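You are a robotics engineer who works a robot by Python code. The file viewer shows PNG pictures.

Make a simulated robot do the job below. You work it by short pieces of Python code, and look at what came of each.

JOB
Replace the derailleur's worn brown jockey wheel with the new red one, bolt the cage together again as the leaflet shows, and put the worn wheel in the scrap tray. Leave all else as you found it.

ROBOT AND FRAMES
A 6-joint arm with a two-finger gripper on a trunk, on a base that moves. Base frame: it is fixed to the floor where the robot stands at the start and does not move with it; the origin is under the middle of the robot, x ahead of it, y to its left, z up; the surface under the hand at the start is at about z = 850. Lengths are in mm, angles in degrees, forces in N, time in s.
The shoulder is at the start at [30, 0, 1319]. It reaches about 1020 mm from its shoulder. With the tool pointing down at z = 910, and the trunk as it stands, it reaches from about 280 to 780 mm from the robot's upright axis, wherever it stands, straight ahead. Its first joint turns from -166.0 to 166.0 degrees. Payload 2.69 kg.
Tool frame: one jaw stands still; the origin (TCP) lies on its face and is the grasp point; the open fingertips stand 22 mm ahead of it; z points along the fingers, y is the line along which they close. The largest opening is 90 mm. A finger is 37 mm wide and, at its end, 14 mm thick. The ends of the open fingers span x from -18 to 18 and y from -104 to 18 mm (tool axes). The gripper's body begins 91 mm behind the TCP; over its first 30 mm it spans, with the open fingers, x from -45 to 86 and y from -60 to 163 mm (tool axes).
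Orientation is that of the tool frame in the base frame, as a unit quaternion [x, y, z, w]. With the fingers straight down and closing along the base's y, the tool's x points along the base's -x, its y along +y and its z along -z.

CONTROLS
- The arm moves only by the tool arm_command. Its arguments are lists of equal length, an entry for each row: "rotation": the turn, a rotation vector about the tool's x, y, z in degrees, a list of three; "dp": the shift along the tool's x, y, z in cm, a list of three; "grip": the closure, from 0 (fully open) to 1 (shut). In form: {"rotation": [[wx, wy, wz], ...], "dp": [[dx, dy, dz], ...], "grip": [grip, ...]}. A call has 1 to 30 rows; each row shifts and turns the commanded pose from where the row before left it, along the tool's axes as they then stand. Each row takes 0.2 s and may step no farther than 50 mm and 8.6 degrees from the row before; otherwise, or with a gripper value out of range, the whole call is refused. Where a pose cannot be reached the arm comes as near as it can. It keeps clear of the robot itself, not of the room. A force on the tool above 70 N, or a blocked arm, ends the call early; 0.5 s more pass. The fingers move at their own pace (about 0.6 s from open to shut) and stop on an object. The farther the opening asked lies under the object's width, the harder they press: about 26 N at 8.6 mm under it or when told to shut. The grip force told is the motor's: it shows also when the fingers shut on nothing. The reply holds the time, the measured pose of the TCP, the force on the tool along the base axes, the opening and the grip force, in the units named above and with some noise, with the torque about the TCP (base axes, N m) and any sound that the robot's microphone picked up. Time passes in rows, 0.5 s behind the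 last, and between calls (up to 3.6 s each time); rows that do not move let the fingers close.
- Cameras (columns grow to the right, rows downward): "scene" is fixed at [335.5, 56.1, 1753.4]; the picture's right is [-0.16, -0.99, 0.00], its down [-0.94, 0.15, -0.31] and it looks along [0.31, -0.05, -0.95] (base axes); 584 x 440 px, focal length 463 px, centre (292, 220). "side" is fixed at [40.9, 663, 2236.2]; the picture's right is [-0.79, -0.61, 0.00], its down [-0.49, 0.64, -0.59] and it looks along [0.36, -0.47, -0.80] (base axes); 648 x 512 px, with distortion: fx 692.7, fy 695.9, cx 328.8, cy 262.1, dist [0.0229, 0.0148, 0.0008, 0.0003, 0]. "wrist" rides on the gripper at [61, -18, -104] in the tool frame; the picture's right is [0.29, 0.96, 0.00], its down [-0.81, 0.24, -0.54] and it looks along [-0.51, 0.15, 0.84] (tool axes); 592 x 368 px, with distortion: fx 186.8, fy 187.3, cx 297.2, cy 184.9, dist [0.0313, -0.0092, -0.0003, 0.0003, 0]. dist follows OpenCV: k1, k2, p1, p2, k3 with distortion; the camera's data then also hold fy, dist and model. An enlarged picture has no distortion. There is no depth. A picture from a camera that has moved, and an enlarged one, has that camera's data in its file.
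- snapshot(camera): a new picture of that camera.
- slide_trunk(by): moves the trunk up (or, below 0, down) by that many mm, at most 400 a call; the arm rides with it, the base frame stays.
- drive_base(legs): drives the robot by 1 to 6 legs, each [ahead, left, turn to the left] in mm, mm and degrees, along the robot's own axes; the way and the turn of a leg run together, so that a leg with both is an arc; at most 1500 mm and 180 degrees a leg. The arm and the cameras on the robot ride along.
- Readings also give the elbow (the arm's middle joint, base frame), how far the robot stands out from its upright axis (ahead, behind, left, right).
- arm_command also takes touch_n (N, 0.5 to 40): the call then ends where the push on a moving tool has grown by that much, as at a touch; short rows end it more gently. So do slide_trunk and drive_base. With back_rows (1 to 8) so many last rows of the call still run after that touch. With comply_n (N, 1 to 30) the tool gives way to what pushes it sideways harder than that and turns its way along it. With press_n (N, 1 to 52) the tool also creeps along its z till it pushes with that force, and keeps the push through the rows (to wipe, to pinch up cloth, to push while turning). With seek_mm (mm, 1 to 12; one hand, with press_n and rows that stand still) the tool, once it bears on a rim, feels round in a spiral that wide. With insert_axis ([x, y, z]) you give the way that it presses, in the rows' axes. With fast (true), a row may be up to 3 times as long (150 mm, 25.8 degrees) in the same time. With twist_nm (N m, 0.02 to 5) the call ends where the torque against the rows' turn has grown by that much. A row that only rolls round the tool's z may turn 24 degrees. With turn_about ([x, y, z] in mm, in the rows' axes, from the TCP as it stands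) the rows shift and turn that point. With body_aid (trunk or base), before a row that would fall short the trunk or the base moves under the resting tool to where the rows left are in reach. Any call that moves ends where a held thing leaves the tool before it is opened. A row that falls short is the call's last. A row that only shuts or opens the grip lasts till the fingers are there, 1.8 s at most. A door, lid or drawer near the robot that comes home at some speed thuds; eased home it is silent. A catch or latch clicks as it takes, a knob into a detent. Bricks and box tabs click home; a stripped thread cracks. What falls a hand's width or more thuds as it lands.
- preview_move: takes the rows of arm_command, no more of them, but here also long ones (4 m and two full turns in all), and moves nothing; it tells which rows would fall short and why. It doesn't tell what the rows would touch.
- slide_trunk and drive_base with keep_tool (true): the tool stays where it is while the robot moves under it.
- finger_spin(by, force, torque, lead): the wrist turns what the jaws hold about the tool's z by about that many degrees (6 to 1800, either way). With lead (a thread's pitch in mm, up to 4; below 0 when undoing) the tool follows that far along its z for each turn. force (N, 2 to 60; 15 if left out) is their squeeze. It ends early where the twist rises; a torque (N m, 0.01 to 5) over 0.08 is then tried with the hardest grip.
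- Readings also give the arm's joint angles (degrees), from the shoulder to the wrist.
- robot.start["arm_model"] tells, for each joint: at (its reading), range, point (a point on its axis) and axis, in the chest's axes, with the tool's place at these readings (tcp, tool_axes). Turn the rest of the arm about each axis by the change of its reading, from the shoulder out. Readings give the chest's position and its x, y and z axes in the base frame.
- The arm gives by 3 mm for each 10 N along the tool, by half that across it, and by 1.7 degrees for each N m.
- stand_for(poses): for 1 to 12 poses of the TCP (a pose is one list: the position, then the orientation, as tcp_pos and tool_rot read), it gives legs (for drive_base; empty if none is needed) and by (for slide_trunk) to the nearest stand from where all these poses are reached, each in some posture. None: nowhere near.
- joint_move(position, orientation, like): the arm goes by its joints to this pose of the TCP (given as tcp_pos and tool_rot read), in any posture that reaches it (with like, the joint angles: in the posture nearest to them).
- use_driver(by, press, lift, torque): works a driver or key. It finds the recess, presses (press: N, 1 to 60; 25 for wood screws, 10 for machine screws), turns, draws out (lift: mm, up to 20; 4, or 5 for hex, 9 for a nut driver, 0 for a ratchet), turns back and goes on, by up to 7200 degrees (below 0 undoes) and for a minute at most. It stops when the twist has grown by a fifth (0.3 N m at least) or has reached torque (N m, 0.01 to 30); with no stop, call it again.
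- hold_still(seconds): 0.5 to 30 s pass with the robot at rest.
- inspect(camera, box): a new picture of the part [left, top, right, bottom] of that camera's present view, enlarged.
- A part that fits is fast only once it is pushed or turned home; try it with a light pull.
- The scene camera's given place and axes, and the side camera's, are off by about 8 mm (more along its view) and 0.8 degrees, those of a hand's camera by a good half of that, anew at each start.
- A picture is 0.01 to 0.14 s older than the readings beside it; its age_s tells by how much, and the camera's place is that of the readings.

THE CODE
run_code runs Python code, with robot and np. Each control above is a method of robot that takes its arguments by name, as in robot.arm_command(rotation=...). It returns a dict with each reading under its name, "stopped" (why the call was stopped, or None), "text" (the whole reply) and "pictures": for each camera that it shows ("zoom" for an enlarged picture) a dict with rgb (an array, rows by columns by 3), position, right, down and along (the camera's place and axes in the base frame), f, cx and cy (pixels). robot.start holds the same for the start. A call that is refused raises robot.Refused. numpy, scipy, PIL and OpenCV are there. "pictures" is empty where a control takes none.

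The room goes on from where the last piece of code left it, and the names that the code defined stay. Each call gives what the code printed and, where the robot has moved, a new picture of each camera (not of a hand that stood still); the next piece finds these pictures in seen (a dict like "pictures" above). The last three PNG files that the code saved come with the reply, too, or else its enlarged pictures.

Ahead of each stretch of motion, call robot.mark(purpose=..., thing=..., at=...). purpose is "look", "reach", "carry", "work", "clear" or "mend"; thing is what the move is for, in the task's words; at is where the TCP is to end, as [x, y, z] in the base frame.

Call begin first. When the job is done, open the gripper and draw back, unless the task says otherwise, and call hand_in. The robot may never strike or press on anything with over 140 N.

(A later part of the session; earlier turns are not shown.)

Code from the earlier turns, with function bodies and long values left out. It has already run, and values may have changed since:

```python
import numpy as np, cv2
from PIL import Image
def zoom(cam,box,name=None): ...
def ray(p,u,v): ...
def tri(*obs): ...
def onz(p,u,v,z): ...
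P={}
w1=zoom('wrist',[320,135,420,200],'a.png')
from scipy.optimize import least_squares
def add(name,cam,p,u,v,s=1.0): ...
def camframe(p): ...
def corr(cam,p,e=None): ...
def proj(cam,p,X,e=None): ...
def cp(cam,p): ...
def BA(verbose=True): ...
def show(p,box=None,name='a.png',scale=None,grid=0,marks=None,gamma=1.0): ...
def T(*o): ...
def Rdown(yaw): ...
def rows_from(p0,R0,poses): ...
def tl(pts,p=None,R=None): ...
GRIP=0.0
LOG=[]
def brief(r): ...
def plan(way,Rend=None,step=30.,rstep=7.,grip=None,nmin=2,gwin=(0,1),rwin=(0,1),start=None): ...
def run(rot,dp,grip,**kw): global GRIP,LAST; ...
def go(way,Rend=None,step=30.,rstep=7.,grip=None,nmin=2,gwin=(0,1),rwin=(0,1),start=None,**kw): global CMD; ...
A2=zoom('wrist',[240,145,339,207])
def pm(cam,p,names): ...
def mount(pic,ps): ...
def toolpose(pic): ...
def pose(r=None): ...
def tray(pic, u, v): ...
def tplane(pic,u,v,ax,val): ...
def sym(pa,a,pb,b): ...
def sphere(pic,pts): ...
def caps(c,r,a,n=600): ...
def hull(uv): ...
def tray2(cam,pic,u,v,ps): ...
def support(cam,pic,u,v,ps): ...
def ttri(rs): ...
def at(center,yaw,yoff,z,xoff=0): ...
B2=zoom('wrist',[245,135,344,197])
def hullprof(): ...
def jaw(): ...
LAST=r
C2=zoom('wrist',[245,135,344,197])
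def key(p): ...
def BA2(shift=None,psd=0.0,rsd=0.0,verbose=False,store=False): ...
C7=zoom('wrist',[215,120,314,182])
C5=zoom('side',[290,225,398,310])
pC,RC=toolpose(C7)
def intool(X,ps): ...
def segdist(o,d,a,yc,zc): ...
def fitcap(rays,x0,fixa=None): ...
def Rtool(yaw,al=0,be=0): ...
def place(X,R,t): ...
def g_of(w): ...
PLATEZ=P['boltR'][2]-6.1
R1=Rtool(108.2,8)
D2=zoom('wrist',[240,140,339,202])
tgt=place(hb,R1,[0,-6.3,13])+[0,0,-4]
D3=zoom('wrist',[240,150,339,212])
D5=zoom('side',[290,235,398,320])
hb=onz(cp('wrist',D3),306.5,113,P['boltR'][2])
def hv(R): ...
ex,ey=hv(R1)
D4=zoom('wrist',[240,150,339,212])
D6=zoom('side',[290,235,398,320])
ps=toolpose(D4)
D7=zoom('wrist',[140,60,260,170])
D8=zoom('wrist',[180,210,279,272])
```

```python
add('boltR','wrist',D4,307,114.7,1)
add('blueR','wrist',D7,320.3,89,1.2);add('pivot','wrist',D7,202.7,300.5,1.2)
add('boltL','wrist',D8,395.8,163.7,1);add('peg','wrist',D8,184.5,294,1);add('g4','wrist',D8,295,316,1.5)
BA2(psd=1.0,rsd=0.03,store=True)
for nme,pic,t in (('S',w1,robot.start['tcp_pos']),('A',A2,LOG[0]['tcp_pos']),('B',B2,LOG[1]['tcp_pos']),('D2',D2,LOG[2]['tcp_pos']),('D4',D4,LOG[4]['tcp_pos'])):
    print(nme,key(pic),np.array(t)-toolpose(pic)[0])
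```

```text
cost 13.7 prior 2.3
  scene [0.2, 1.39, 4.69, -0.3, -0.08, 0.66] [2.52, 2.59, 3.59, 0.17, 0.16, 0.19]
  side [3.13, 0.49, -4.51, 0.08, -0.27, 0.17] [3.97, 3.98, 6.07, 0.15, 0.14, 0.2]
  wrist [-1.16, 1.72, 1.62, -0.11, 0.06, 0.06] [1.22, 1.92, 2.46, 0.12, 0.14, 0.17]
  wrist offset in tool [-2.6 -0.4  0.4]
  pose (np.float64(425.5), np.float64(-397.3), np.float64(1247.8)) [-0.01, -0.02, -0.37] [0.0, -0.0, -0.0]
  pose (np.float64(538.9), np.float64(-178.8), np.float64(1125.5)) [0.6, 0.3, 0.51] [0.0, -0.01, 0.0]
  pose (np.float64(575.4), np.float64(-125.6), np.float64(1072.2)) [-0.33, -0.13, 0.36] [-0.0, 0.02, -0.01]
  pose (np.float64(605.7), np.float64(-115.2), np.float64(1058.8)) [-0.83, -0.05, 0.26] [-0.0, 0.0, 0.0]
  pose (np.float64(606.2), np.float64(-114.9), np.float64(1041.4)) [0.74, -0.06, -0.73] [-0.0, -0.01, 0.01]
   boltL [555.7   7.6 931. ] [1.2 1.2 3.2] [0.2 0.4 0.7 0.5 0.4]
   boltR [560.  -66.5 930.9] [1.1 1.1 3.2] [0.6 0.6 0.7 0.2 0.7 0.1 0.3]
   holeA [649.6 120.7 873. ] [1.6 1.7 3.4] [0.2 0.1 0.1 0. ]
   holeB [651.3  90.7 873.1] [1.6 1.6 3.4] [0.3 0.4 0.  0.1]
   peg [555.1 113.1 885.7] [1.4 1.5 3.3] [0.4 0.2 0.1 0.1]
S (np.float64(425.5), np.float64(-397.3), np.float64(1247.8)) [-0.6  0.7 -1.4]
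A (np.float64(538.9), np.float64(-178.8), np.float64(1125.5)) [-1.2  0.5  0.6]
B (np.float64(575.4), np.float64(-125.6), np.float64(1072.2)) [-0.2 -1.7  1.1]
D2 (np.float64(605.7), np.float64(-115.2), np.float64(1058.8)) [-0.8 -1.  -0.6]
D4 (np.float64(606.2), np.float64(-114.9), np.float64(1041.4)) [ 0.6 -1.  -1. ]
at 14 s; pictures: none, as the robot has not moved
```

```python
def rel(steps,grip=None,rot=None,**kw):
    steps=[list(map(float,s)) for s in steps]
    g=grip if isinstance(grip,list) else [GRIP if grip is None else grip]*len(steps)
    return run(rot or [[0,0,0]]*len(steps),[[v/10 for v in s] for s in steps],g,**kw)
def ftool(r=None,mean=False):
    r=r or LAST
    F=np.array(r.get('mean force',r['wrist_force']),float)
    return pose(r)[1].inv().apply(F)
def rect(pic,X,z=None,half=9,ppm=30,cam='wrist',yaw=3.5):
    # top view (x up, y left) of the plane through X
    X=np.array(X,float)
    if z is not None: X[2]=z
    hx,hy=(half,half) if np.isscalar(half) else half
    a=(np.arange(int(2*hx*ppm))+.5)/ppm-hx;b=(np.arange(int(2*hy*ppm))+.5)/ppm-hy
    c,s=np.cos(np.radians(yaw)),np.sin(np.radians(yaw))
    A,B=np.meshgrid(-a,-b,indexing='ij')
    Q=np.column_stack([X[0]+(c*A-s*B).ravel(),X[1]+(s*A+c*B).ravel(),np.full(A.size,X[2])])
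    uv=proj(cam,pic,Q).astype(np.float32).reshape(A.shape+(2,))
    return cv2.remap(pic['rgb'],uv[...,0],uv[...,1],cv2.INTER_CUBIC)
def stretch(im,g=.7):
    f=im.astype(float);lo,hi=np.percentile(f,0.5),np.percentile(f,99.7)
    return (255*np.clip((f-lo)/(hi-lo),0,1)**g).astype(np.uint8)
robot.mark(purpose='work',thing='bolt on the worn jockey wheel',at=[556,-78,941])
r=rel([[0,0,-0.9],[0,-0.8,0],[0,-1,0],[0,-1,0],[0,-1,0],[0,0,0],[0,0,0],[0,0,0]])
print('F tool',ftool(r))
E1=zoom('wrist',[240,150,339,212]);print(toolpose(E1)[0])
show(E1,[150,0,450,260],'a.png',scale=3,gamma=.6,grid=20)
```

```text
t 16.2 tcp [557.3, -67.7, 939.6] yaw 108.5 lean [-8.3, -2.33] F [-6.7, -2.8, 2.8] M [-0.08, 0.16, -0.03] w 17.5 gf 0.0 j7 -109.1 stop: None
    ['mean force: [-6.39, -3.24, 1.66]', "joints allow a turn about the tool's z of: [280.0, -60.0]"]
F tool [ 1.   7.3 -0.6]
[557.2 -67.1 940.2]
at 16 s; pictures: scene, wrist, side, a.png
```

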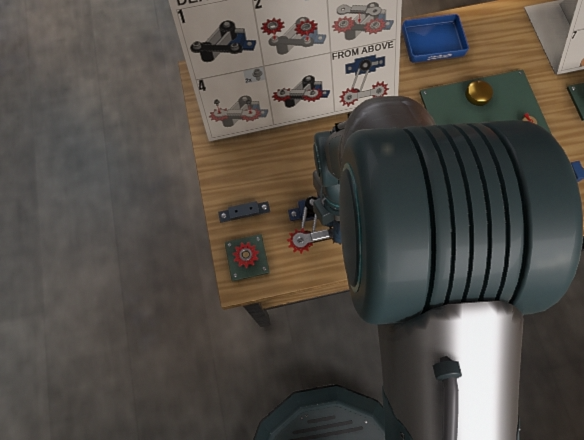

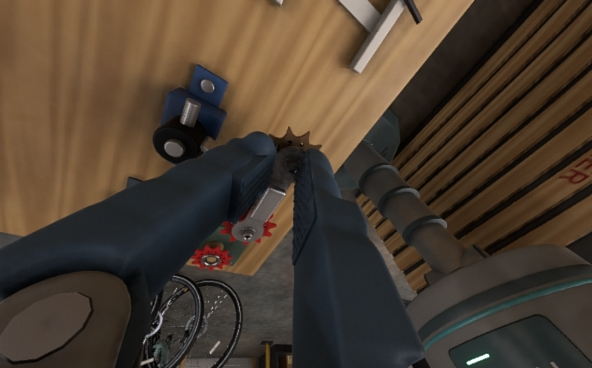

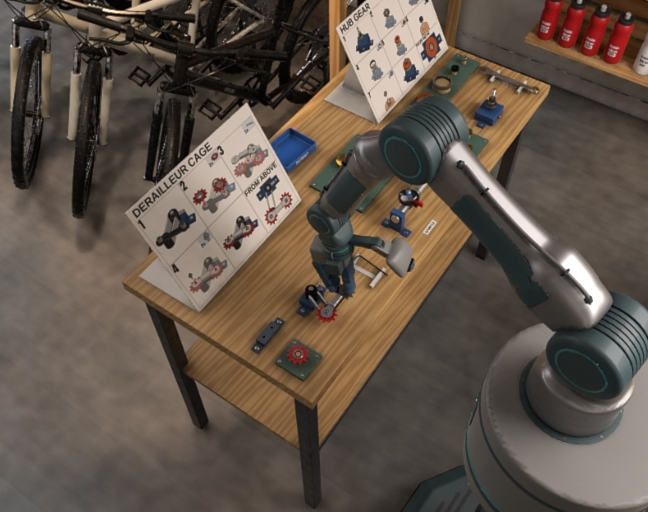

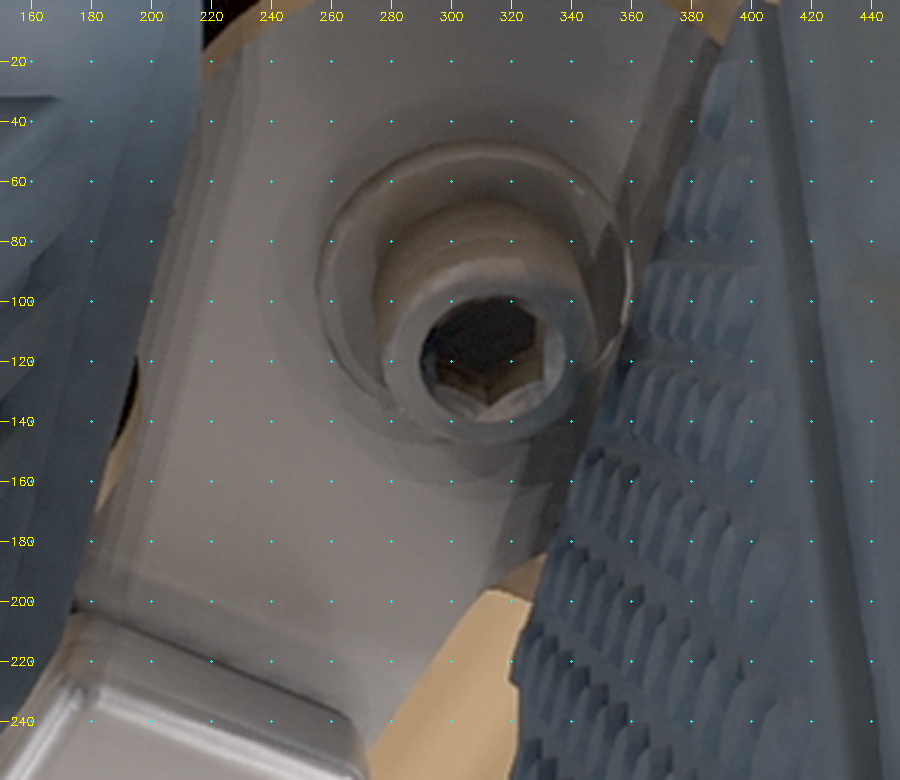

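```python
r=rel([[0,-1,0],[0,-1,0],[1.5,0,0],[2,0,0],[2,0,0],[2,0,0],[1.5,0,0],[0,0,0],[0,0,0],[0,0,0]])
print('F tool',ftool(r))
E2=zoom('wrist',[240,160,339,222]);print(toolpose(E2)[0])
show(E2,[100,0,450,300],'a.png',scale=3,gamma=.6,grid=20)
```

```text
t 18.3 tcp [557.5, -72.3, 939.7] yaw 108.6 lean [-8.8, -2.25] F [-12.6, 2.0, 3.6] M [0.04, 0.23, 0.06] w 17.5 gf 0.1 j7 -110.1 stop: None
    ['mean force: [-13.7, 1.54, 3.3]', "joints allow a turn about the tool's z of: [280.0, -60.0]"]
F tool [-5.8 12.9 -1.2]
[558.4 -73.9 940.5]
at 18 s; pictures: scene, wrist, side, a.png
```

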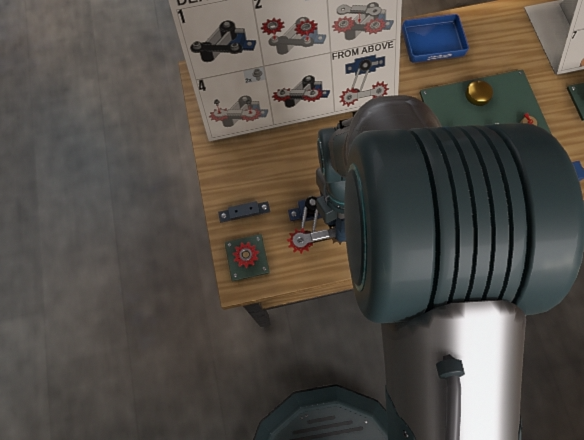

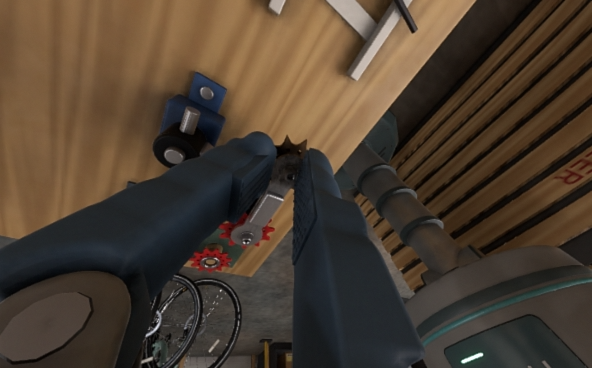

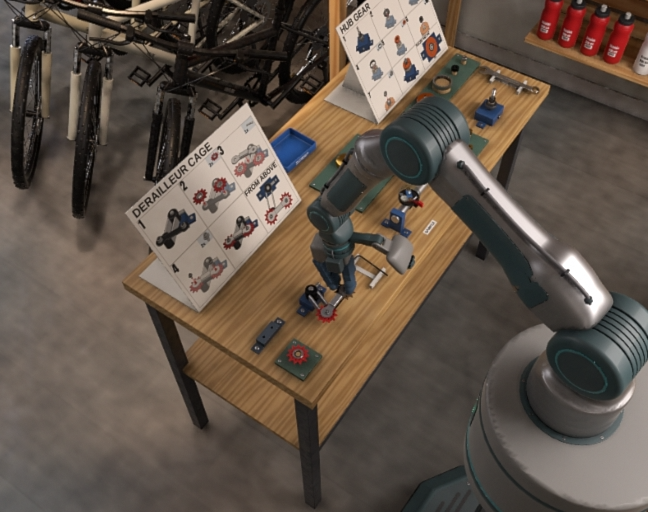

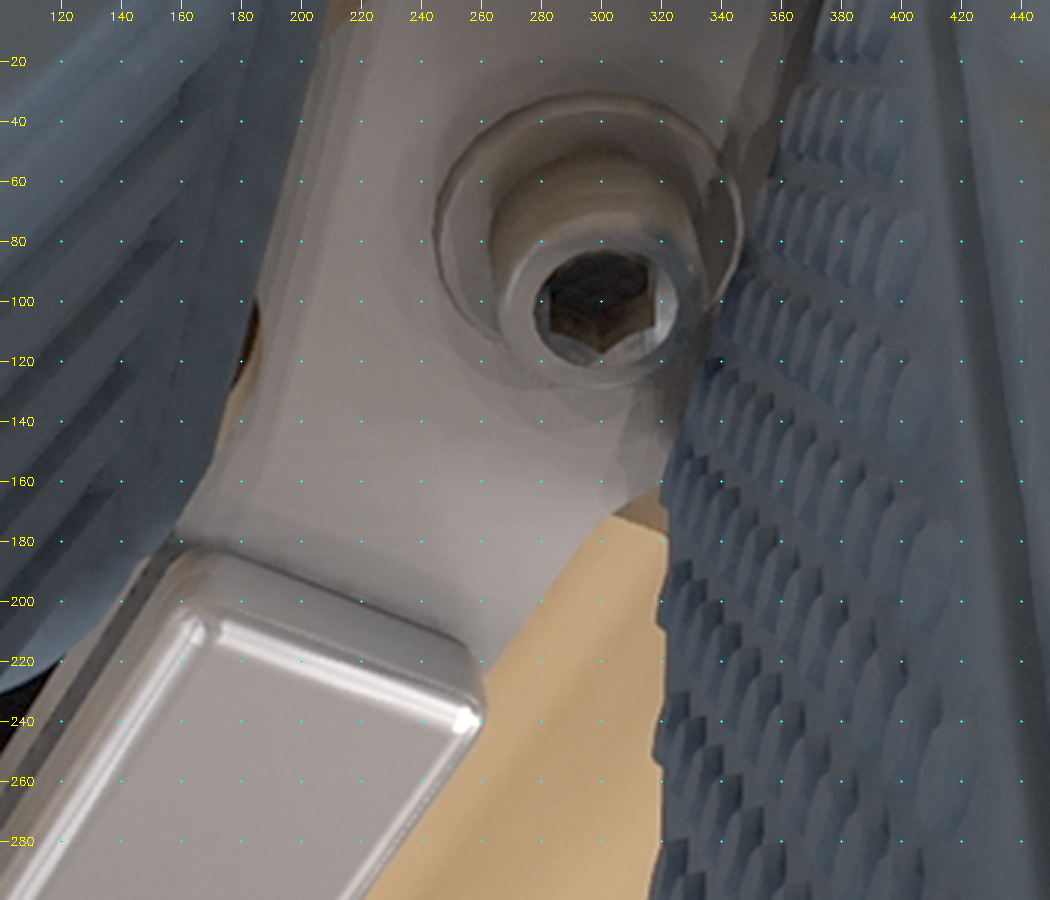

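```python
r=rel([[1.25,0,0],[1.25,0,0],[0,0,0],[0,0,0],[0,0,0]])
print('F tool',ftool(r))
E3=zoom('wrist',[240,160,339,222]);print(toolpose(E3)[0])
show(E3,[100,0,450,300],'a.png',scale=3,gamma=.6,grid=20)
def headc(pic,u,v,z): return onz(cp('wrist',pic),u,v,z)
ims=[stretch(rect(p,headc(p,u,v,P['boltR'][2]),half=6,ppm=28)) for p,u,v in((D2,277.7,97.5),(E1,312,117),(E2,300.5,102))]
Image.fromarray(np.hstack(ims)).save('b.png')
```

```text
t 19.4 tcp [560.0, -76.6, 939.9] yaw 108.6 lean [-8.8, -2.25] F [-12.6, 0.8, 3.6] M [0.05, 0.3, 0.1] w 17.5 gf 0.0 j7 -110.5 stop: None
    ['mean force: [-13.15, 0.98, 3.97]', "joints allow a turn about the tool's z of: [280.0, -60.0]"]
F tool [-5.1 12.6 -1.9]
[560.4 -75.2 941.5]
at 19 s; pictures: scene, wrist, side, a.png, b.png
```

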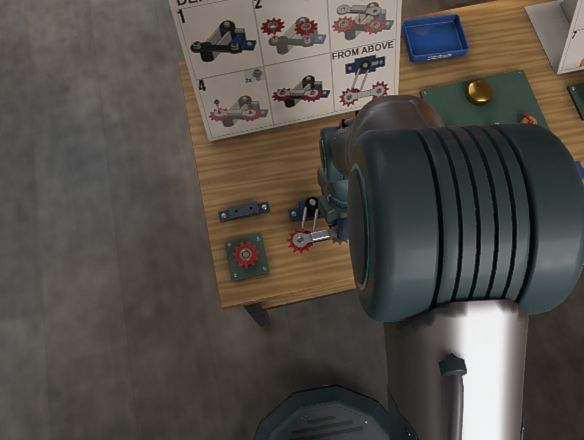

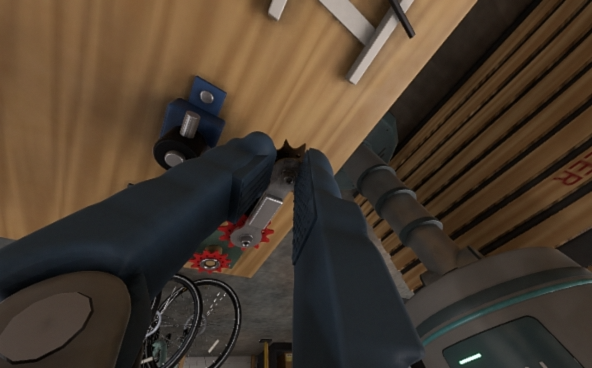

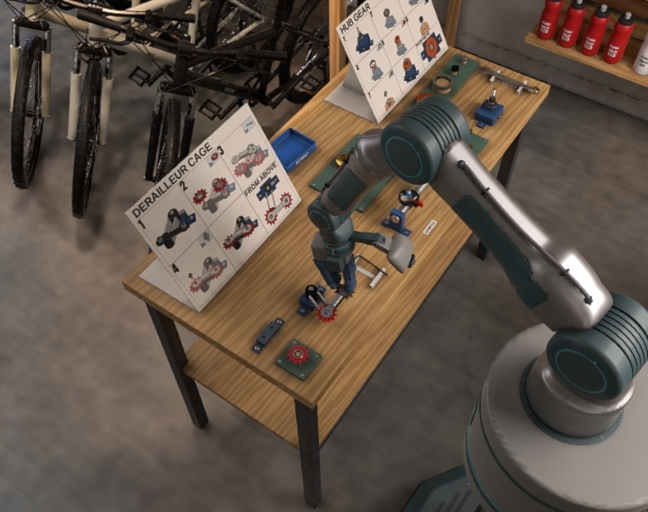

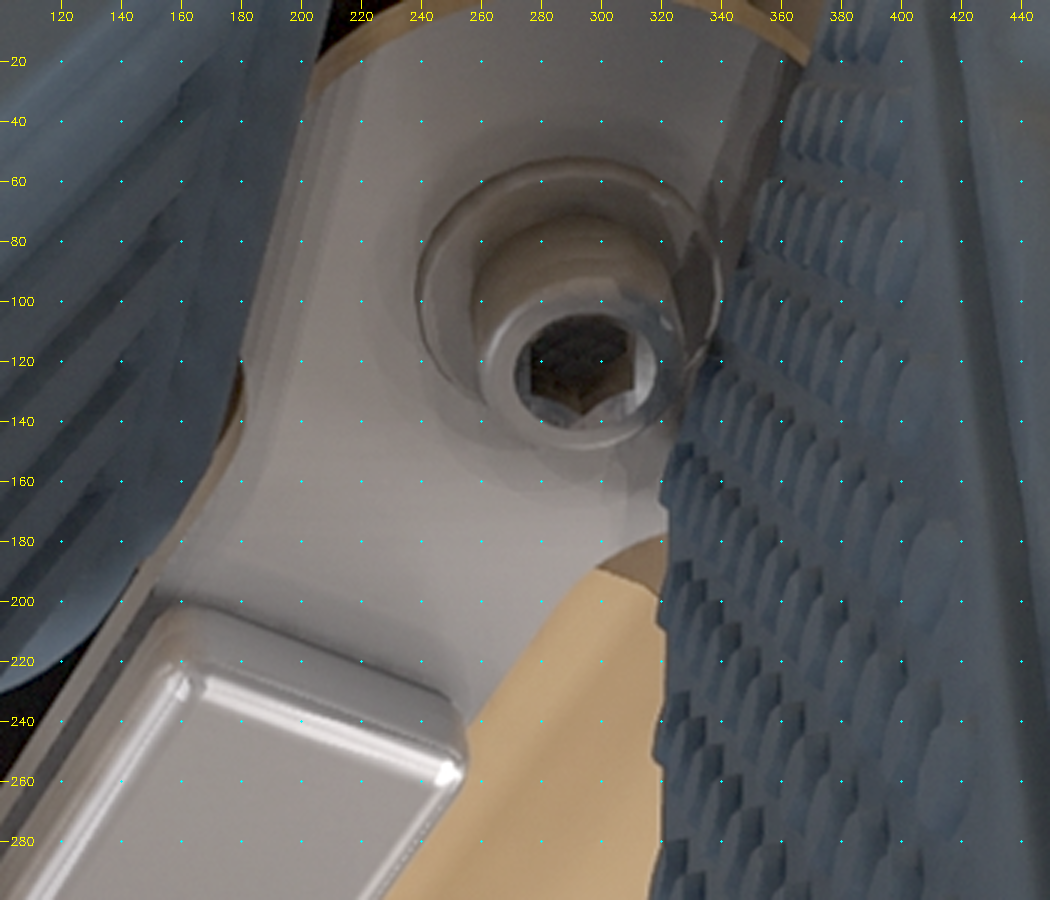

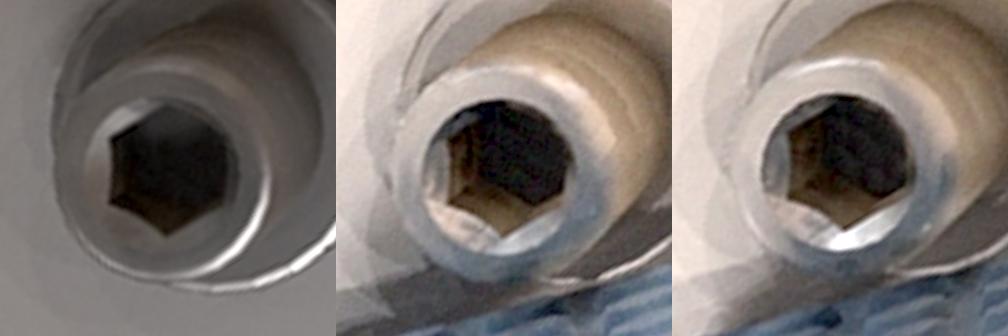

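```python
print(LAST['chest position'],LAST['chest axes'])
# commanded offset (tool x,y,z) from the first touch pose
OFF=np.array([11.5,-5.8,-0.9])
def to(points,n=None,step=4.,hold=0,**kw):
    global OFF
    steps=[];cur=OFF.copy()
    for q in points:
        if q is None: steps.append([0,0,0]);continue
        q=np.array(q,float);k=max(1,int(np.ceil(np.linalg.norm(q-cur)/step)))
        steps+=[(q-cur)/k]*k;cur=q
    steps+=[[0,0,0]]*hold
    r=rel(steps,**kw);OFF=cur
    print('F tool',ftool(r),'OFF',OFF)
    return r
r=to([[9,0.8,-1.4],[-7,0.8,-1.4],[-7,-11,-1.4]],step=5.5,hold=3)
E4=zoom('wrist',[240,140,339,202])
show(E4,[100,0,450,300],'a.png',scale=3,gamma=.6,grid=20)
```

```text
[3.3, -1.0, 1318.4] [[1.0, 0.0, -0.0019], [0.0, 1.0, 0.0002], [0.0019, -0.0002, 1.0]]
t 21.7 tcp [556.0, -59.7, 939.9] yaw 108.2 lean [-9.07, -2.59] F [-19.2, -8.6, 10.2] M [-0.2, 0.35, -0.15] w 17.5 gf 0.1 j7 -107.8 stop: None
    ['mean force: [-18.64, -7.63, 9.05]', "joints allow a turn about the tool's z of: [280.0, -60.0]"]
F tool [ 1.4 21.3 -5.6] OFF [ -7.  -11.   -1.4]
at 22 s; pictures: scene, wrist, side, a.png
```

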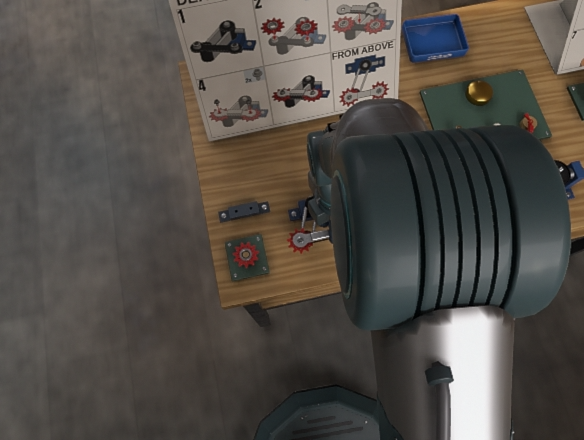

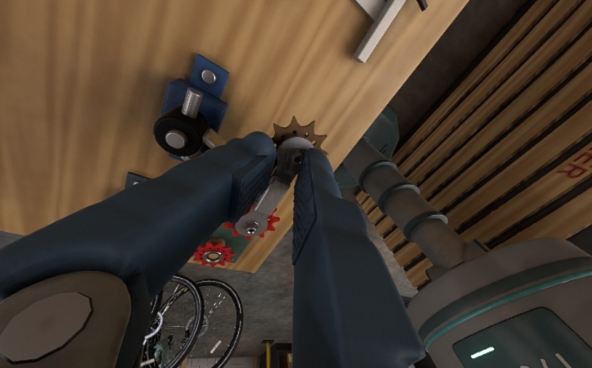

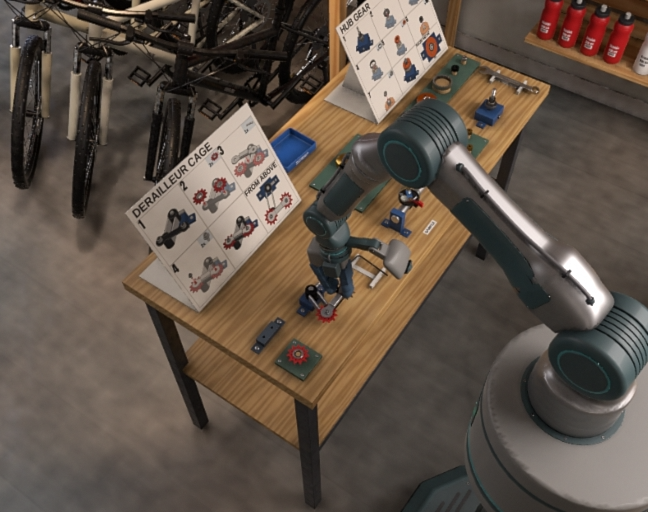

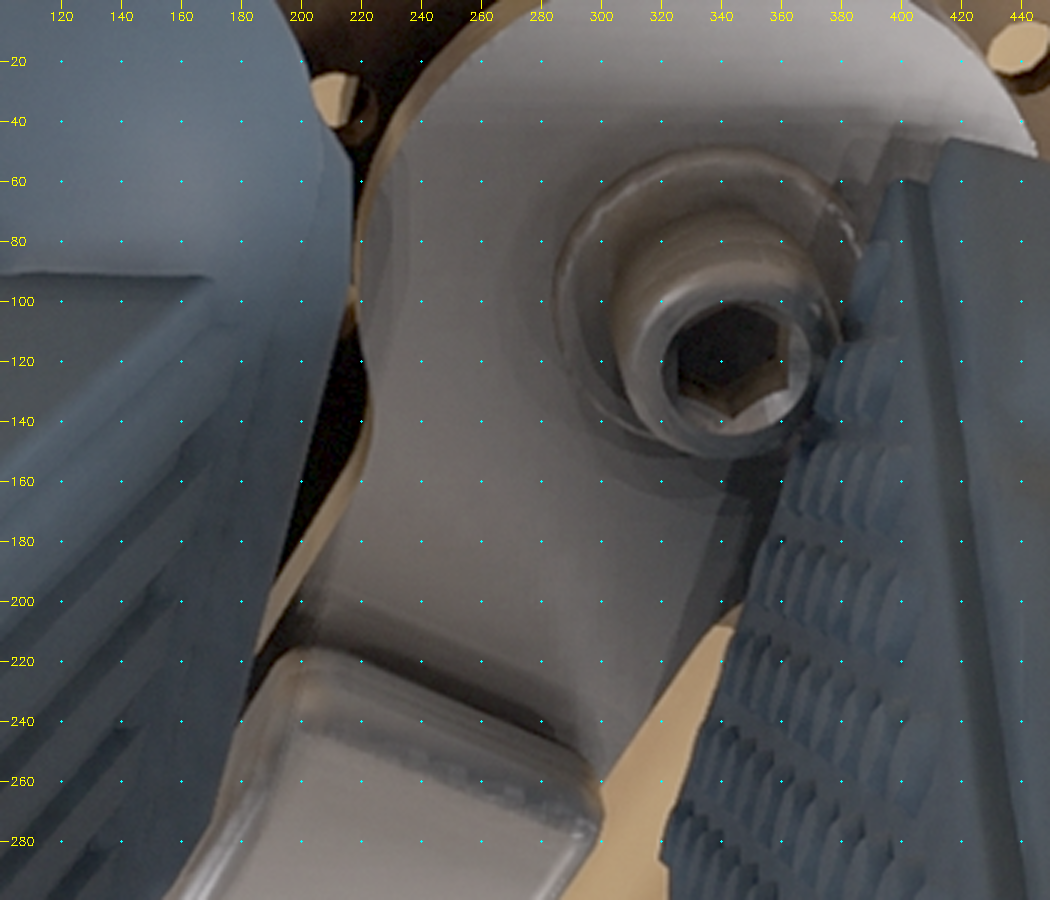

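```python
r=to([[-7,-14.5,-1.4],[8,-14.5,-1.4]],step=3,hold=3)
E5=zoom('wrist',[240,150,339,212])
show(E5,[100,0,450,300],'a.png',scale=3,gamma=.6,grid=20)
```

```text
t 23.8 tcp [558.4, -69.1, 940.9] yaw 108.5 lean [-9.71, -2.14] F [-28.5, 2.4, 11.0] M [0.03, 0.46, 0.01] w 17.5 gf 0.1 j7 -109.9 stop: None
    ['mean force: [-27.27, 3.63, 10.66]', "joints allow a turn about the tool's z of: [280.0, -60.0]"]
F tool [-12.2  26.2  -6. ] OFF [  8.  -14.5  -1.4]
at 24 s; pictures: scene, wrist, side, a.png
```

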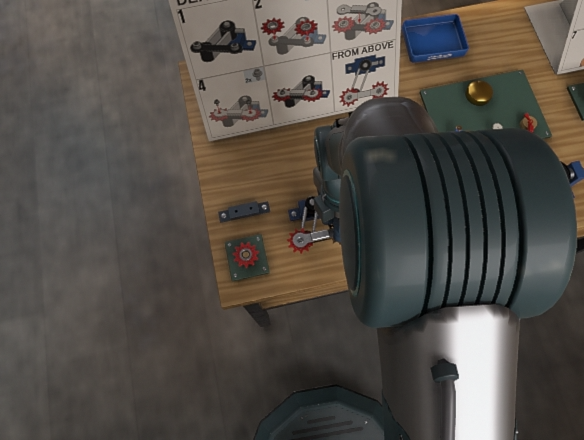

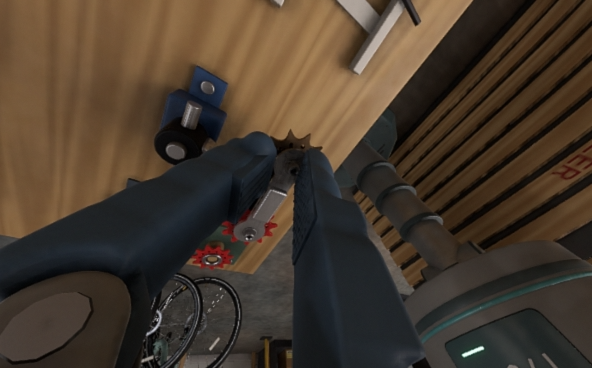

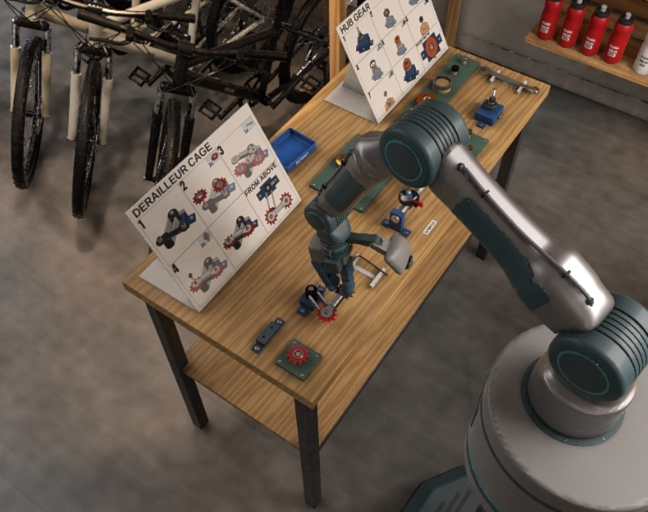

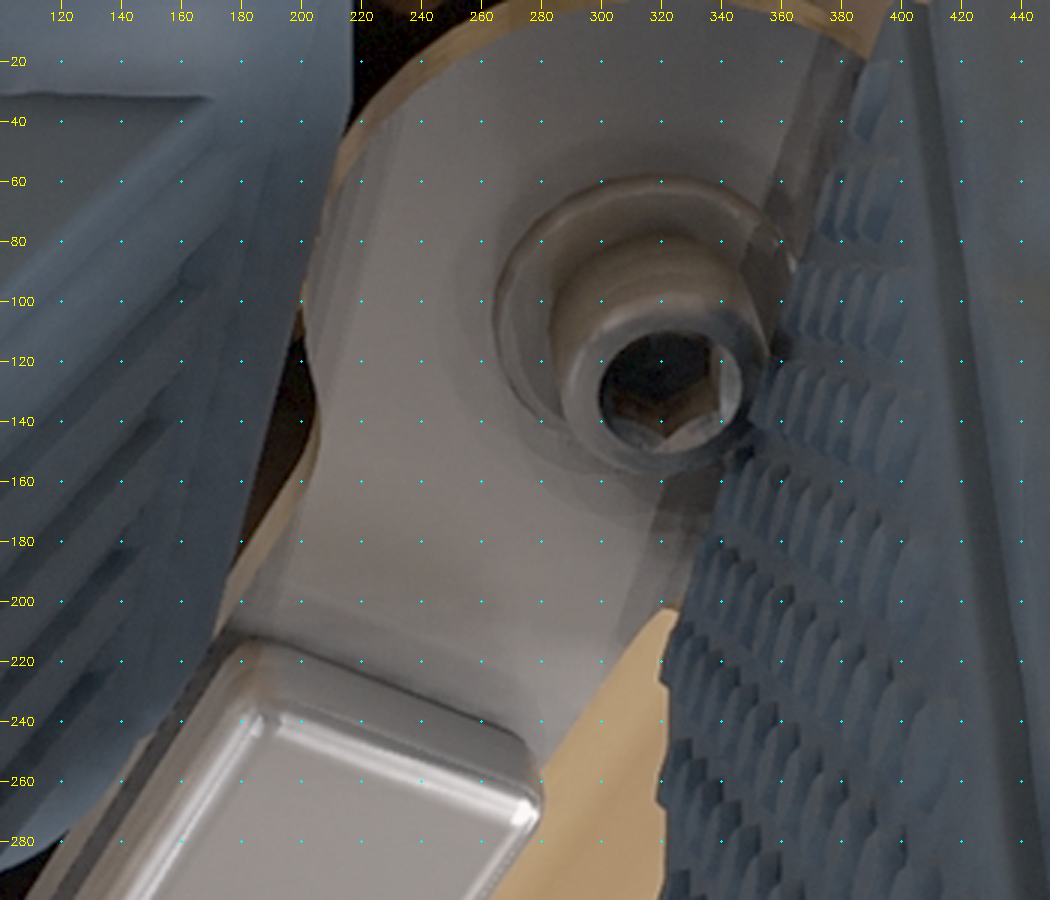

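```python
def fixpic(pic,dt):
    q=dict(pic);q['position']=np.array(pic['position'],float)+dt;return q
def solve_t(obs,sig=2.0):
    # obs: list of (pic,X,u,v); true minus stated camera position
    f=lambda t:np.r_[np.concatenate([(proj('wrist',fixpic(p,t),X)-[u,v])*1120/p['f'] for p,X,u,v in obs]),t/sig*0.7]
    s=least_squares(f,np.zeros(3),loss='soft_l1',f_scale=1.5)
    return s.x,np.round(np.linalg.norm(s.fun[:-3].reshape(-1,2),axis=1),1)
tD,e=solve_t([(D4,P['boltR'],307,114.7),(D7,P['blueR'],320.3,89),(D7,P['pivot'],202.7,300.5),(D8,P['boltL'],395.8,163.7),(D8,P['peg'],184.5,294)]);print(tD,e)
TEMPL={}
def gray(im): return cv2.GaussianBlur(im.astype(np.float32).mean(2),(0,0),0.8)
def edges(im):
    g=np.log(gray(im)+12);return np.sqrt(np.hypot(cv2.Sobel(g,cv2.CV_32F,1,0),cv2.Sobel(g,cv2.CV_32F,0,1))+0.02)
def addtempl(name,pic,dt,half):
    q=fixpic(pic,dt);v=corr('wrist',q)[0]-P[name]
    TEMPL.setdefault(name,[]).append((v/np.linalg.norm(v),rect(q,P[name],half=half,ppm=8,yaw=0),half))
for n,p,h in (('blueR',D7,11),('pivot',D7,7),('boltL',D8,5),('peg',D8,11)): addtempl(n,p,tD,h)
def zoomat(X,w=99,base=None):
    base=base or robot.snapshot(camera='wrist')['pictures']['wrist']
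    u,v=proj('wrist',base,X);h=w*368/592
    if not(8<u<584 and 8<v<360): return None
    l=float(np.clip(u-w/2,0,592-w));t=float(np.clip(v-h/2,0,368-h))
    return zoom('wrist',[int(l),int(t),int(l)+int(w),int(t)+int(round(h))])
def match(name,pic,search=3.5):
    v=corr('wrist',pic)[0]-P[name];v/=np.linalg.norm(v)
    d,T_,h=max(TEMPL[name],key=lambda t:t[0]@v)
    I=rect(pic,P[name],half=h+search,ppm=8,yaw=0)
    m=cv2.matchTemplate(edges(I),edges(T_),cv2.TM_CCOEFF_NORMED);i,j=np.unravel_index(m.argmax(),m.shape)
    if not(0<i<m.shape[0]-1 and 0<j<m.shape[1]-1): return None,0
    di=.5*(m[i-1,j]-m[i+1,j])/(m[i-1,j]-2*m[i,j]+m[i+1,j]);dj=.5*(m[i,j-1]-m[i,j+1])/(m[i,j-1]-2*m[i,j]+m[i,j+1])
    X=P[name]+[search-(i+di)/8,search-(j+dj)/8,0]
    return proj('wrist',pic,X),float(m[i,j])
def locate(names=None,thr=0.55,extra=None,verbose=True):
    base=robot.snapshot(camera='wrist')['pictures']['wrist'];obs=list(extra or []);used=[]
    for n in (names or TEMPL):
        z=zoomat(P[n],base=base)
        if z is None: continue
        uv,s=match(n,z)
        if s>thr: obs.append((z,P[n],*uv));used.append((n,round(s,2)))
    t,e=solve_t(obs) if obs else (np.zeros(3),[])
    p,R=toolpose(base)
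    if verbose: print('fix',t,used,e)
    return p+t,R,t
def tipz(p,R):
    up=R.inv().apply([0,0,1.]);return p[2]+up@[0,7.4,7.5]-11-8.5*abs(up[0])
pD=toolpose(D4)[0]+tD;print('touch: tip z',tipz(pD,toolpose(D4)[1]),'head in tool',intool(P['boltR'],(pD,toolpose(D4)[1])))
p,R,t=locate();print('now: tip z',tipz(p,R),'head in tool',intool(P['boltR'],(p,R)),'plate',P['boltR'][2]-6.1)
Image.fromarray(np.hstack([stretch(rect(fixpic(E5,t),P['boltR'],half=7,ppm=28))])).save('a.png')
```

```text
[ 0.8 -0.  -0.8] [0.5 1.  0.9 0.1 0.2]
touch: tip z 923.212109314455 head in tool [ 0.5 -5.3  9.1]
fix [-2.1 -0.2 -0.6] [('blueR', 0.88), ('pivot', 0.87), ('boltL', 0.95), ('peg', 0.93)] [1.4 0.3 1.3 0.9]
now: tip z 923.8306147164034 head in tool [-1.1 -3.2  9.9] plate 924.7660286632446
at 24 s; pictures: a.png
```

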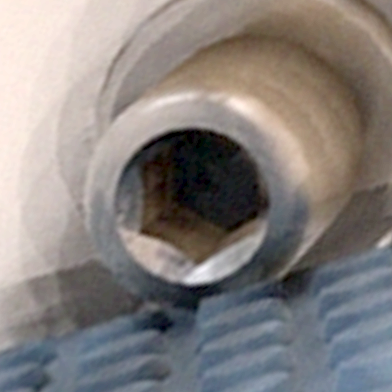

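```python
r=to([[10,-23.5,-0.7],[19,-23.5,-0.7]],step=3,hold=3)
E6=zoom('wrist',[240,155,339,217])
p,R,t=locate();print('tip z',tipz(p,R),'head in tool',intool(P['boltR'],(p,R)))
show(E6,[100,0,450,300],'a.png',scale=3,gamma=.6,grid=20)
```

```text
t 25.9 tcp [561.3, -74.7, 940.9] yaw 109.3 lean [-10.95, -2.01] F [-48.8, 4.3, 18.4] M [0.27, 0.9, 0.37] w 17.5 gf 0.1 j7 -111.6 stop: None
    ['mean force: [-48.1, 5.58, 19.98]', "joints allow a turn about the tool's z of: [280.0, -60.0]"]
F tool [-21.5  46.6 -10.6] OFF [ 19.  -23.5  -0.7]
fix [-1.4  0.4  0.7] [('blueR', 0.86), ('pivot', 0.64), ('boltL', 0.92), ('peg', 0.9)] [2.2 1.1 1.2 1.5]
tip z 923.5730928840702 head in tool [-8.1 -2.9  9.8]
at 26 s; pictures: scene, wrist, side, a.png
```

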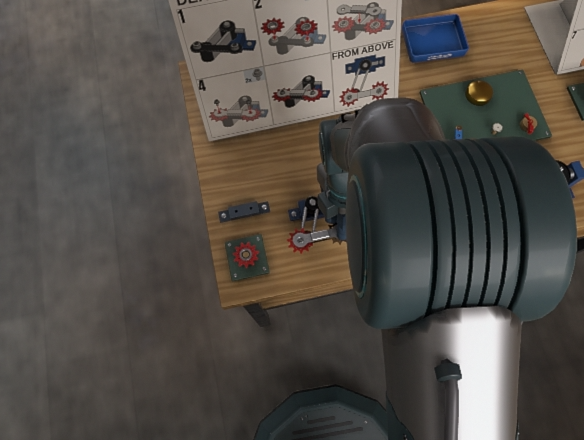

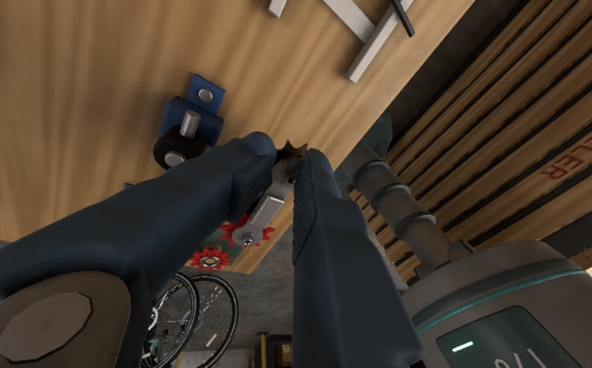

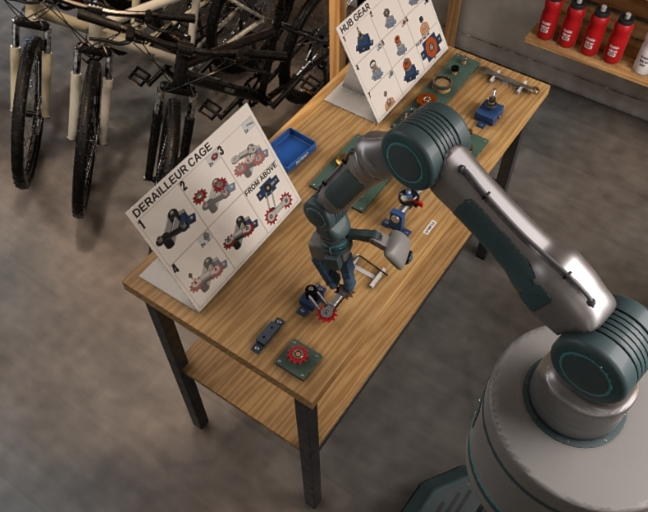

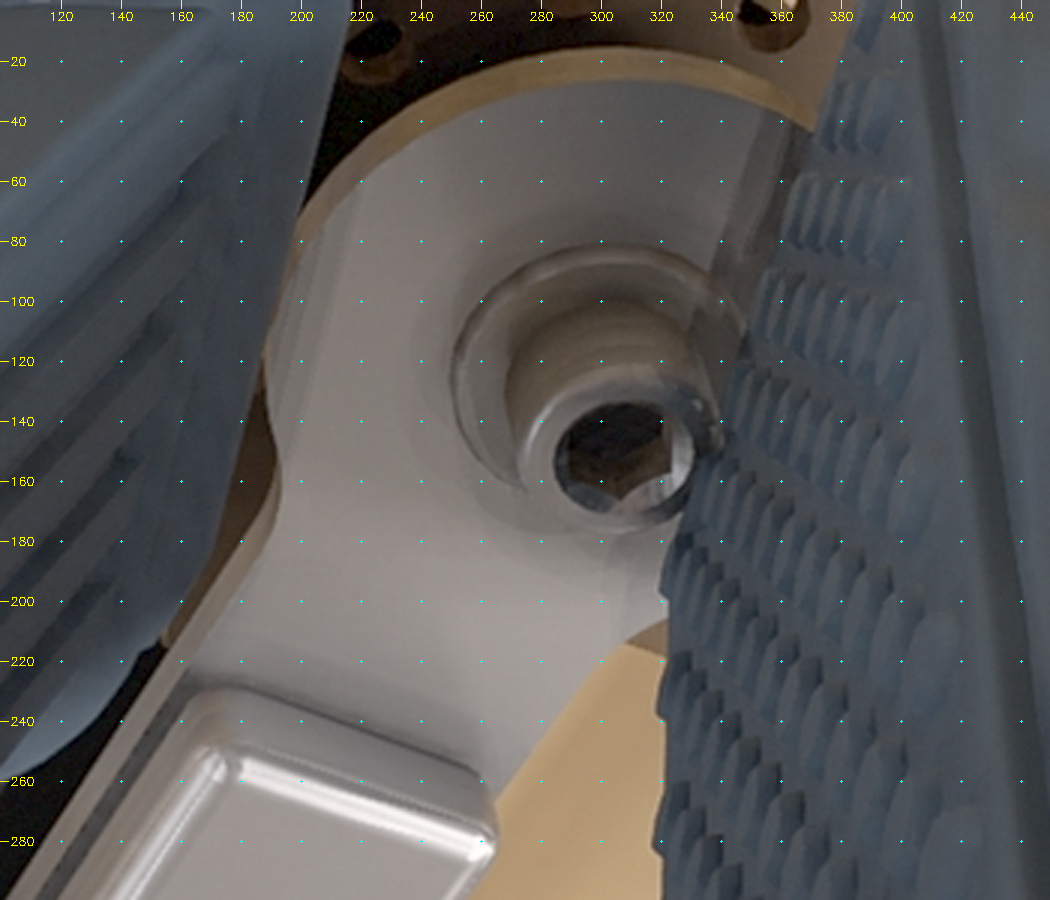

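```python
robot.mark(purpose='clear',thing='bolt on the worn jockey wheel',at=[555,-76,944])
r=to([[14,-12,-1.0],[9,0.8,-1.6]],step=7,hold=1)
t1=zoom('side',[455,45,563,130],'a.png')
t2=zoom('side',[325,0,505,140],'b.png')
t3=zoom('side',[380,60,520,170],'c.png')
```

```text
t 27.3 tcp [558.6, -77.1, 942.1] yaw 108.5 lean [-7.98, -2.28] F [0.3, 0.6, -0.3] M [0.0, -0.03, 0.02] w 17.5 gf 0.1 j7 -110.1 stop: None
    ["joints allow a turn about the tool's z of: [280.0, -60.0]"]
F tool [-0.5 -0.5  0.2] OFF [ 9.   0.8 -1.6]
at 27 s; pictures: scene, wrist, side, a.png, b.png, c.png
```

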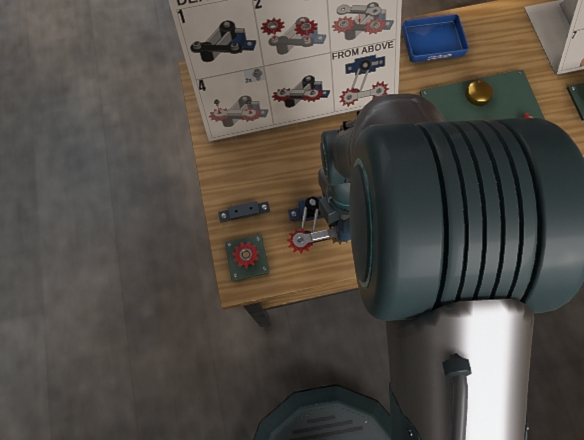

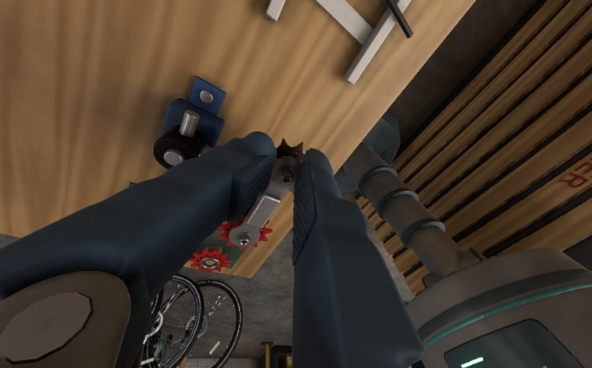

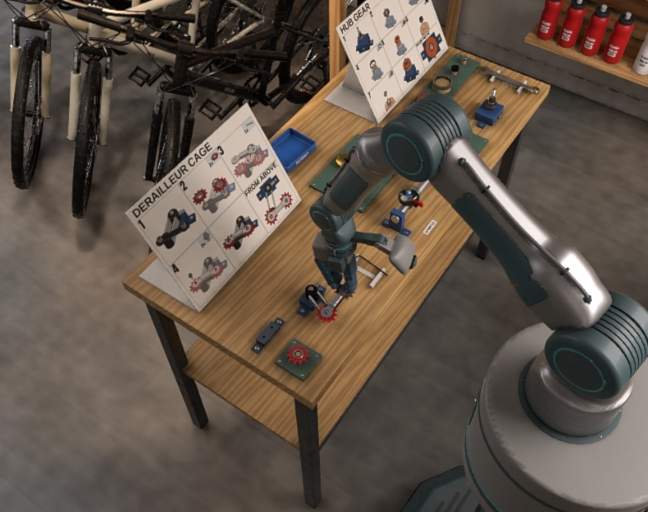

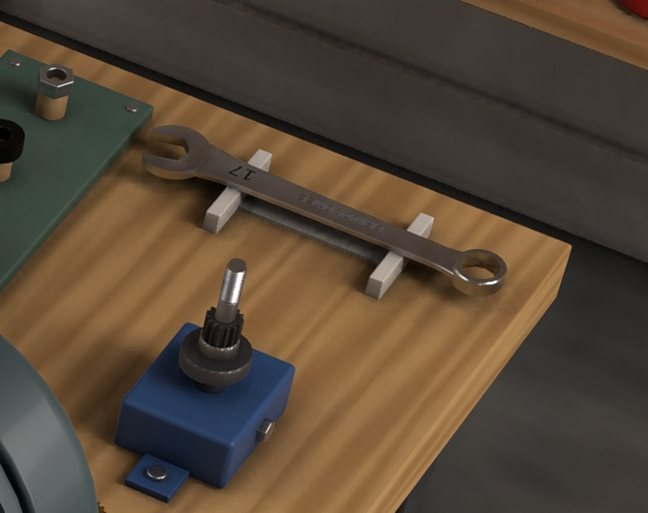

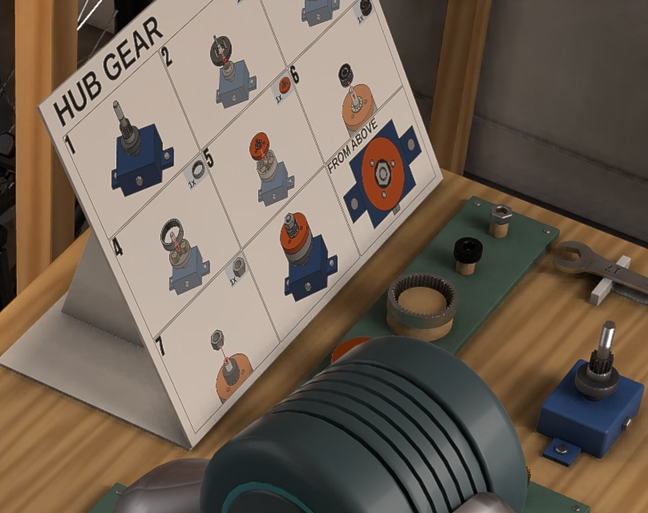

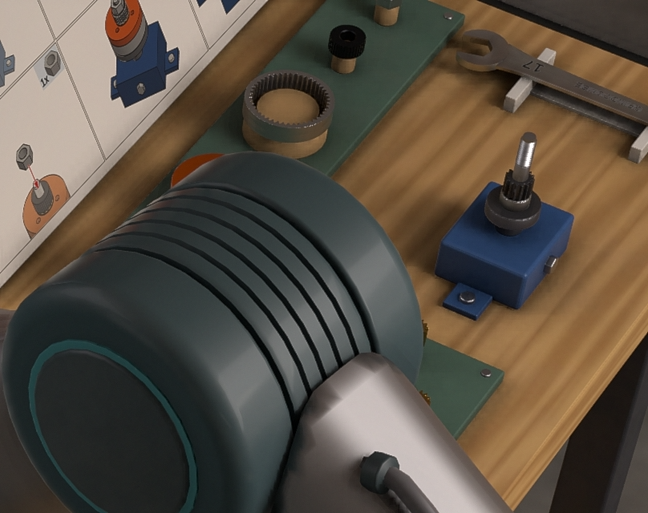

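```python
print('E6 head predicted',proj('wrist',fixpic(E6,t),P['boltR']),'seen ~ (307.5,152.5)')
p,R,t=locate();print('tip z',tipz(p,R),'head in tool',intool(P['boltR'],(p,R)))
mv=[tray(C7,*q) for q in[(230,103),(260,87),(290,82.5),(325,88),(355,105),(378,131),(391,160)]]
pCf=pC+np.array([-0.33,-0.13,0.36])
mv+=[tray2('side',C5,u,v,(pCf,RC)) for u,v in[(241.5,325),(244,334),(251,341.5),(264,345.3)]]
print('moving',*fitcap(mv,[11,-24,0,9]))
print('nub',sym(C2,(224,100),C2,(174,318)),'fixed pad',sym(B2,(367,89),B2,(291,305)))
jaw()
G1=zoom('wrist',[215,120,314,182]);G5=zoom('side',[290,235,398,320])
o,n,s=sphere(C7,[(230,103),(260,87),(290,82.5),(325,88),(355,105),(378,131),(391,160)]);print([(x,np.round(o+n*(x-o[0])/n[0],1).tolist(),round(s*(x-o[0])/n[0],1)) for x in (9,10,11,12)])
def caphull(cam,pic,ps,a,yc,zc,r): return hull(proj(cam,pic,tl(caps((yc,zc),r,a,6000),*ps)))
def dense(h,k=3):
    h=np.vstack([h,h[:1]]);o=[]
    for a,b in zip(h[:-1],h[1:]):
        n=max(1,int(np.linalg.norm(b-a)/1.5));o+=[a+(b-a)*i/n for i in range(n)]
    return np.array(o)
show(G5,[200,220,420,420],'a.png',scale=5,gamma=.6,grid=20,marks=[(dense(caphull('side',G5,(p,R),9.5,9,7.6,9)),(255,255,0)),(dense(caphull('side',G5,(p,R),11.3,-29,2.2,9.5)),(255,0,0))])
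```

```text
E6 head predicted [306.6 149.7] seen ~ (307.5,152.5)
fix [-0.4  2.9 -0.5] [('blueR', 0.88), ('pivot', 0.8), ('boltL', 0.97), ('peg', 0.96)] [1.  0.8 1.1 0.5]
tip z 924.4419214555899 head in tool [-8.1 -6.5 10.2]
moving [ 13.1 -24.9  -1.5   9.5] [-0.2 -0.2 -0.2 -0.1 -0.   0.   0.1  0.1  0.4  0.3 -0.2]
nub (array([ 13.6, -13.9,   2.7]), np.float64(0.5378077708097231)) fixed pad (array([14.9,  0.8, 13.5]), np.float64(0.07496613114691451))
rear 31 (array([ 13.2, -36.8, -34.2]), np.float64(0.1965613175252027)) rear 90 (array([ 13.2, -72.6, -39.4]), np.float64(0.1221083639289884))
90 [ 12.3 -73.8 -38.2] [ 12.3 -90.3 -11.8] 31.2 -32.0
31 [ 12.3 -37.4 -32.9] [ 12.3 -34.4  -1.6] 31.4 5.3
13 [ 12.3 -29.5 -34.9] [ 12.3 -22.2  -4.6] 31.2 13.6
[(9, [9.0, -25.2, 7.2], np.float64(10.4)), (10, [10.0, -25.1, 5.0], np.float64(10.2)), (11, [11.0, -25.0, 2.7], np.float64(9.9)), (12, [12.0, -24.8, 0.5], np.float64(9.7))]
at 27 s; pictures: a.png
```

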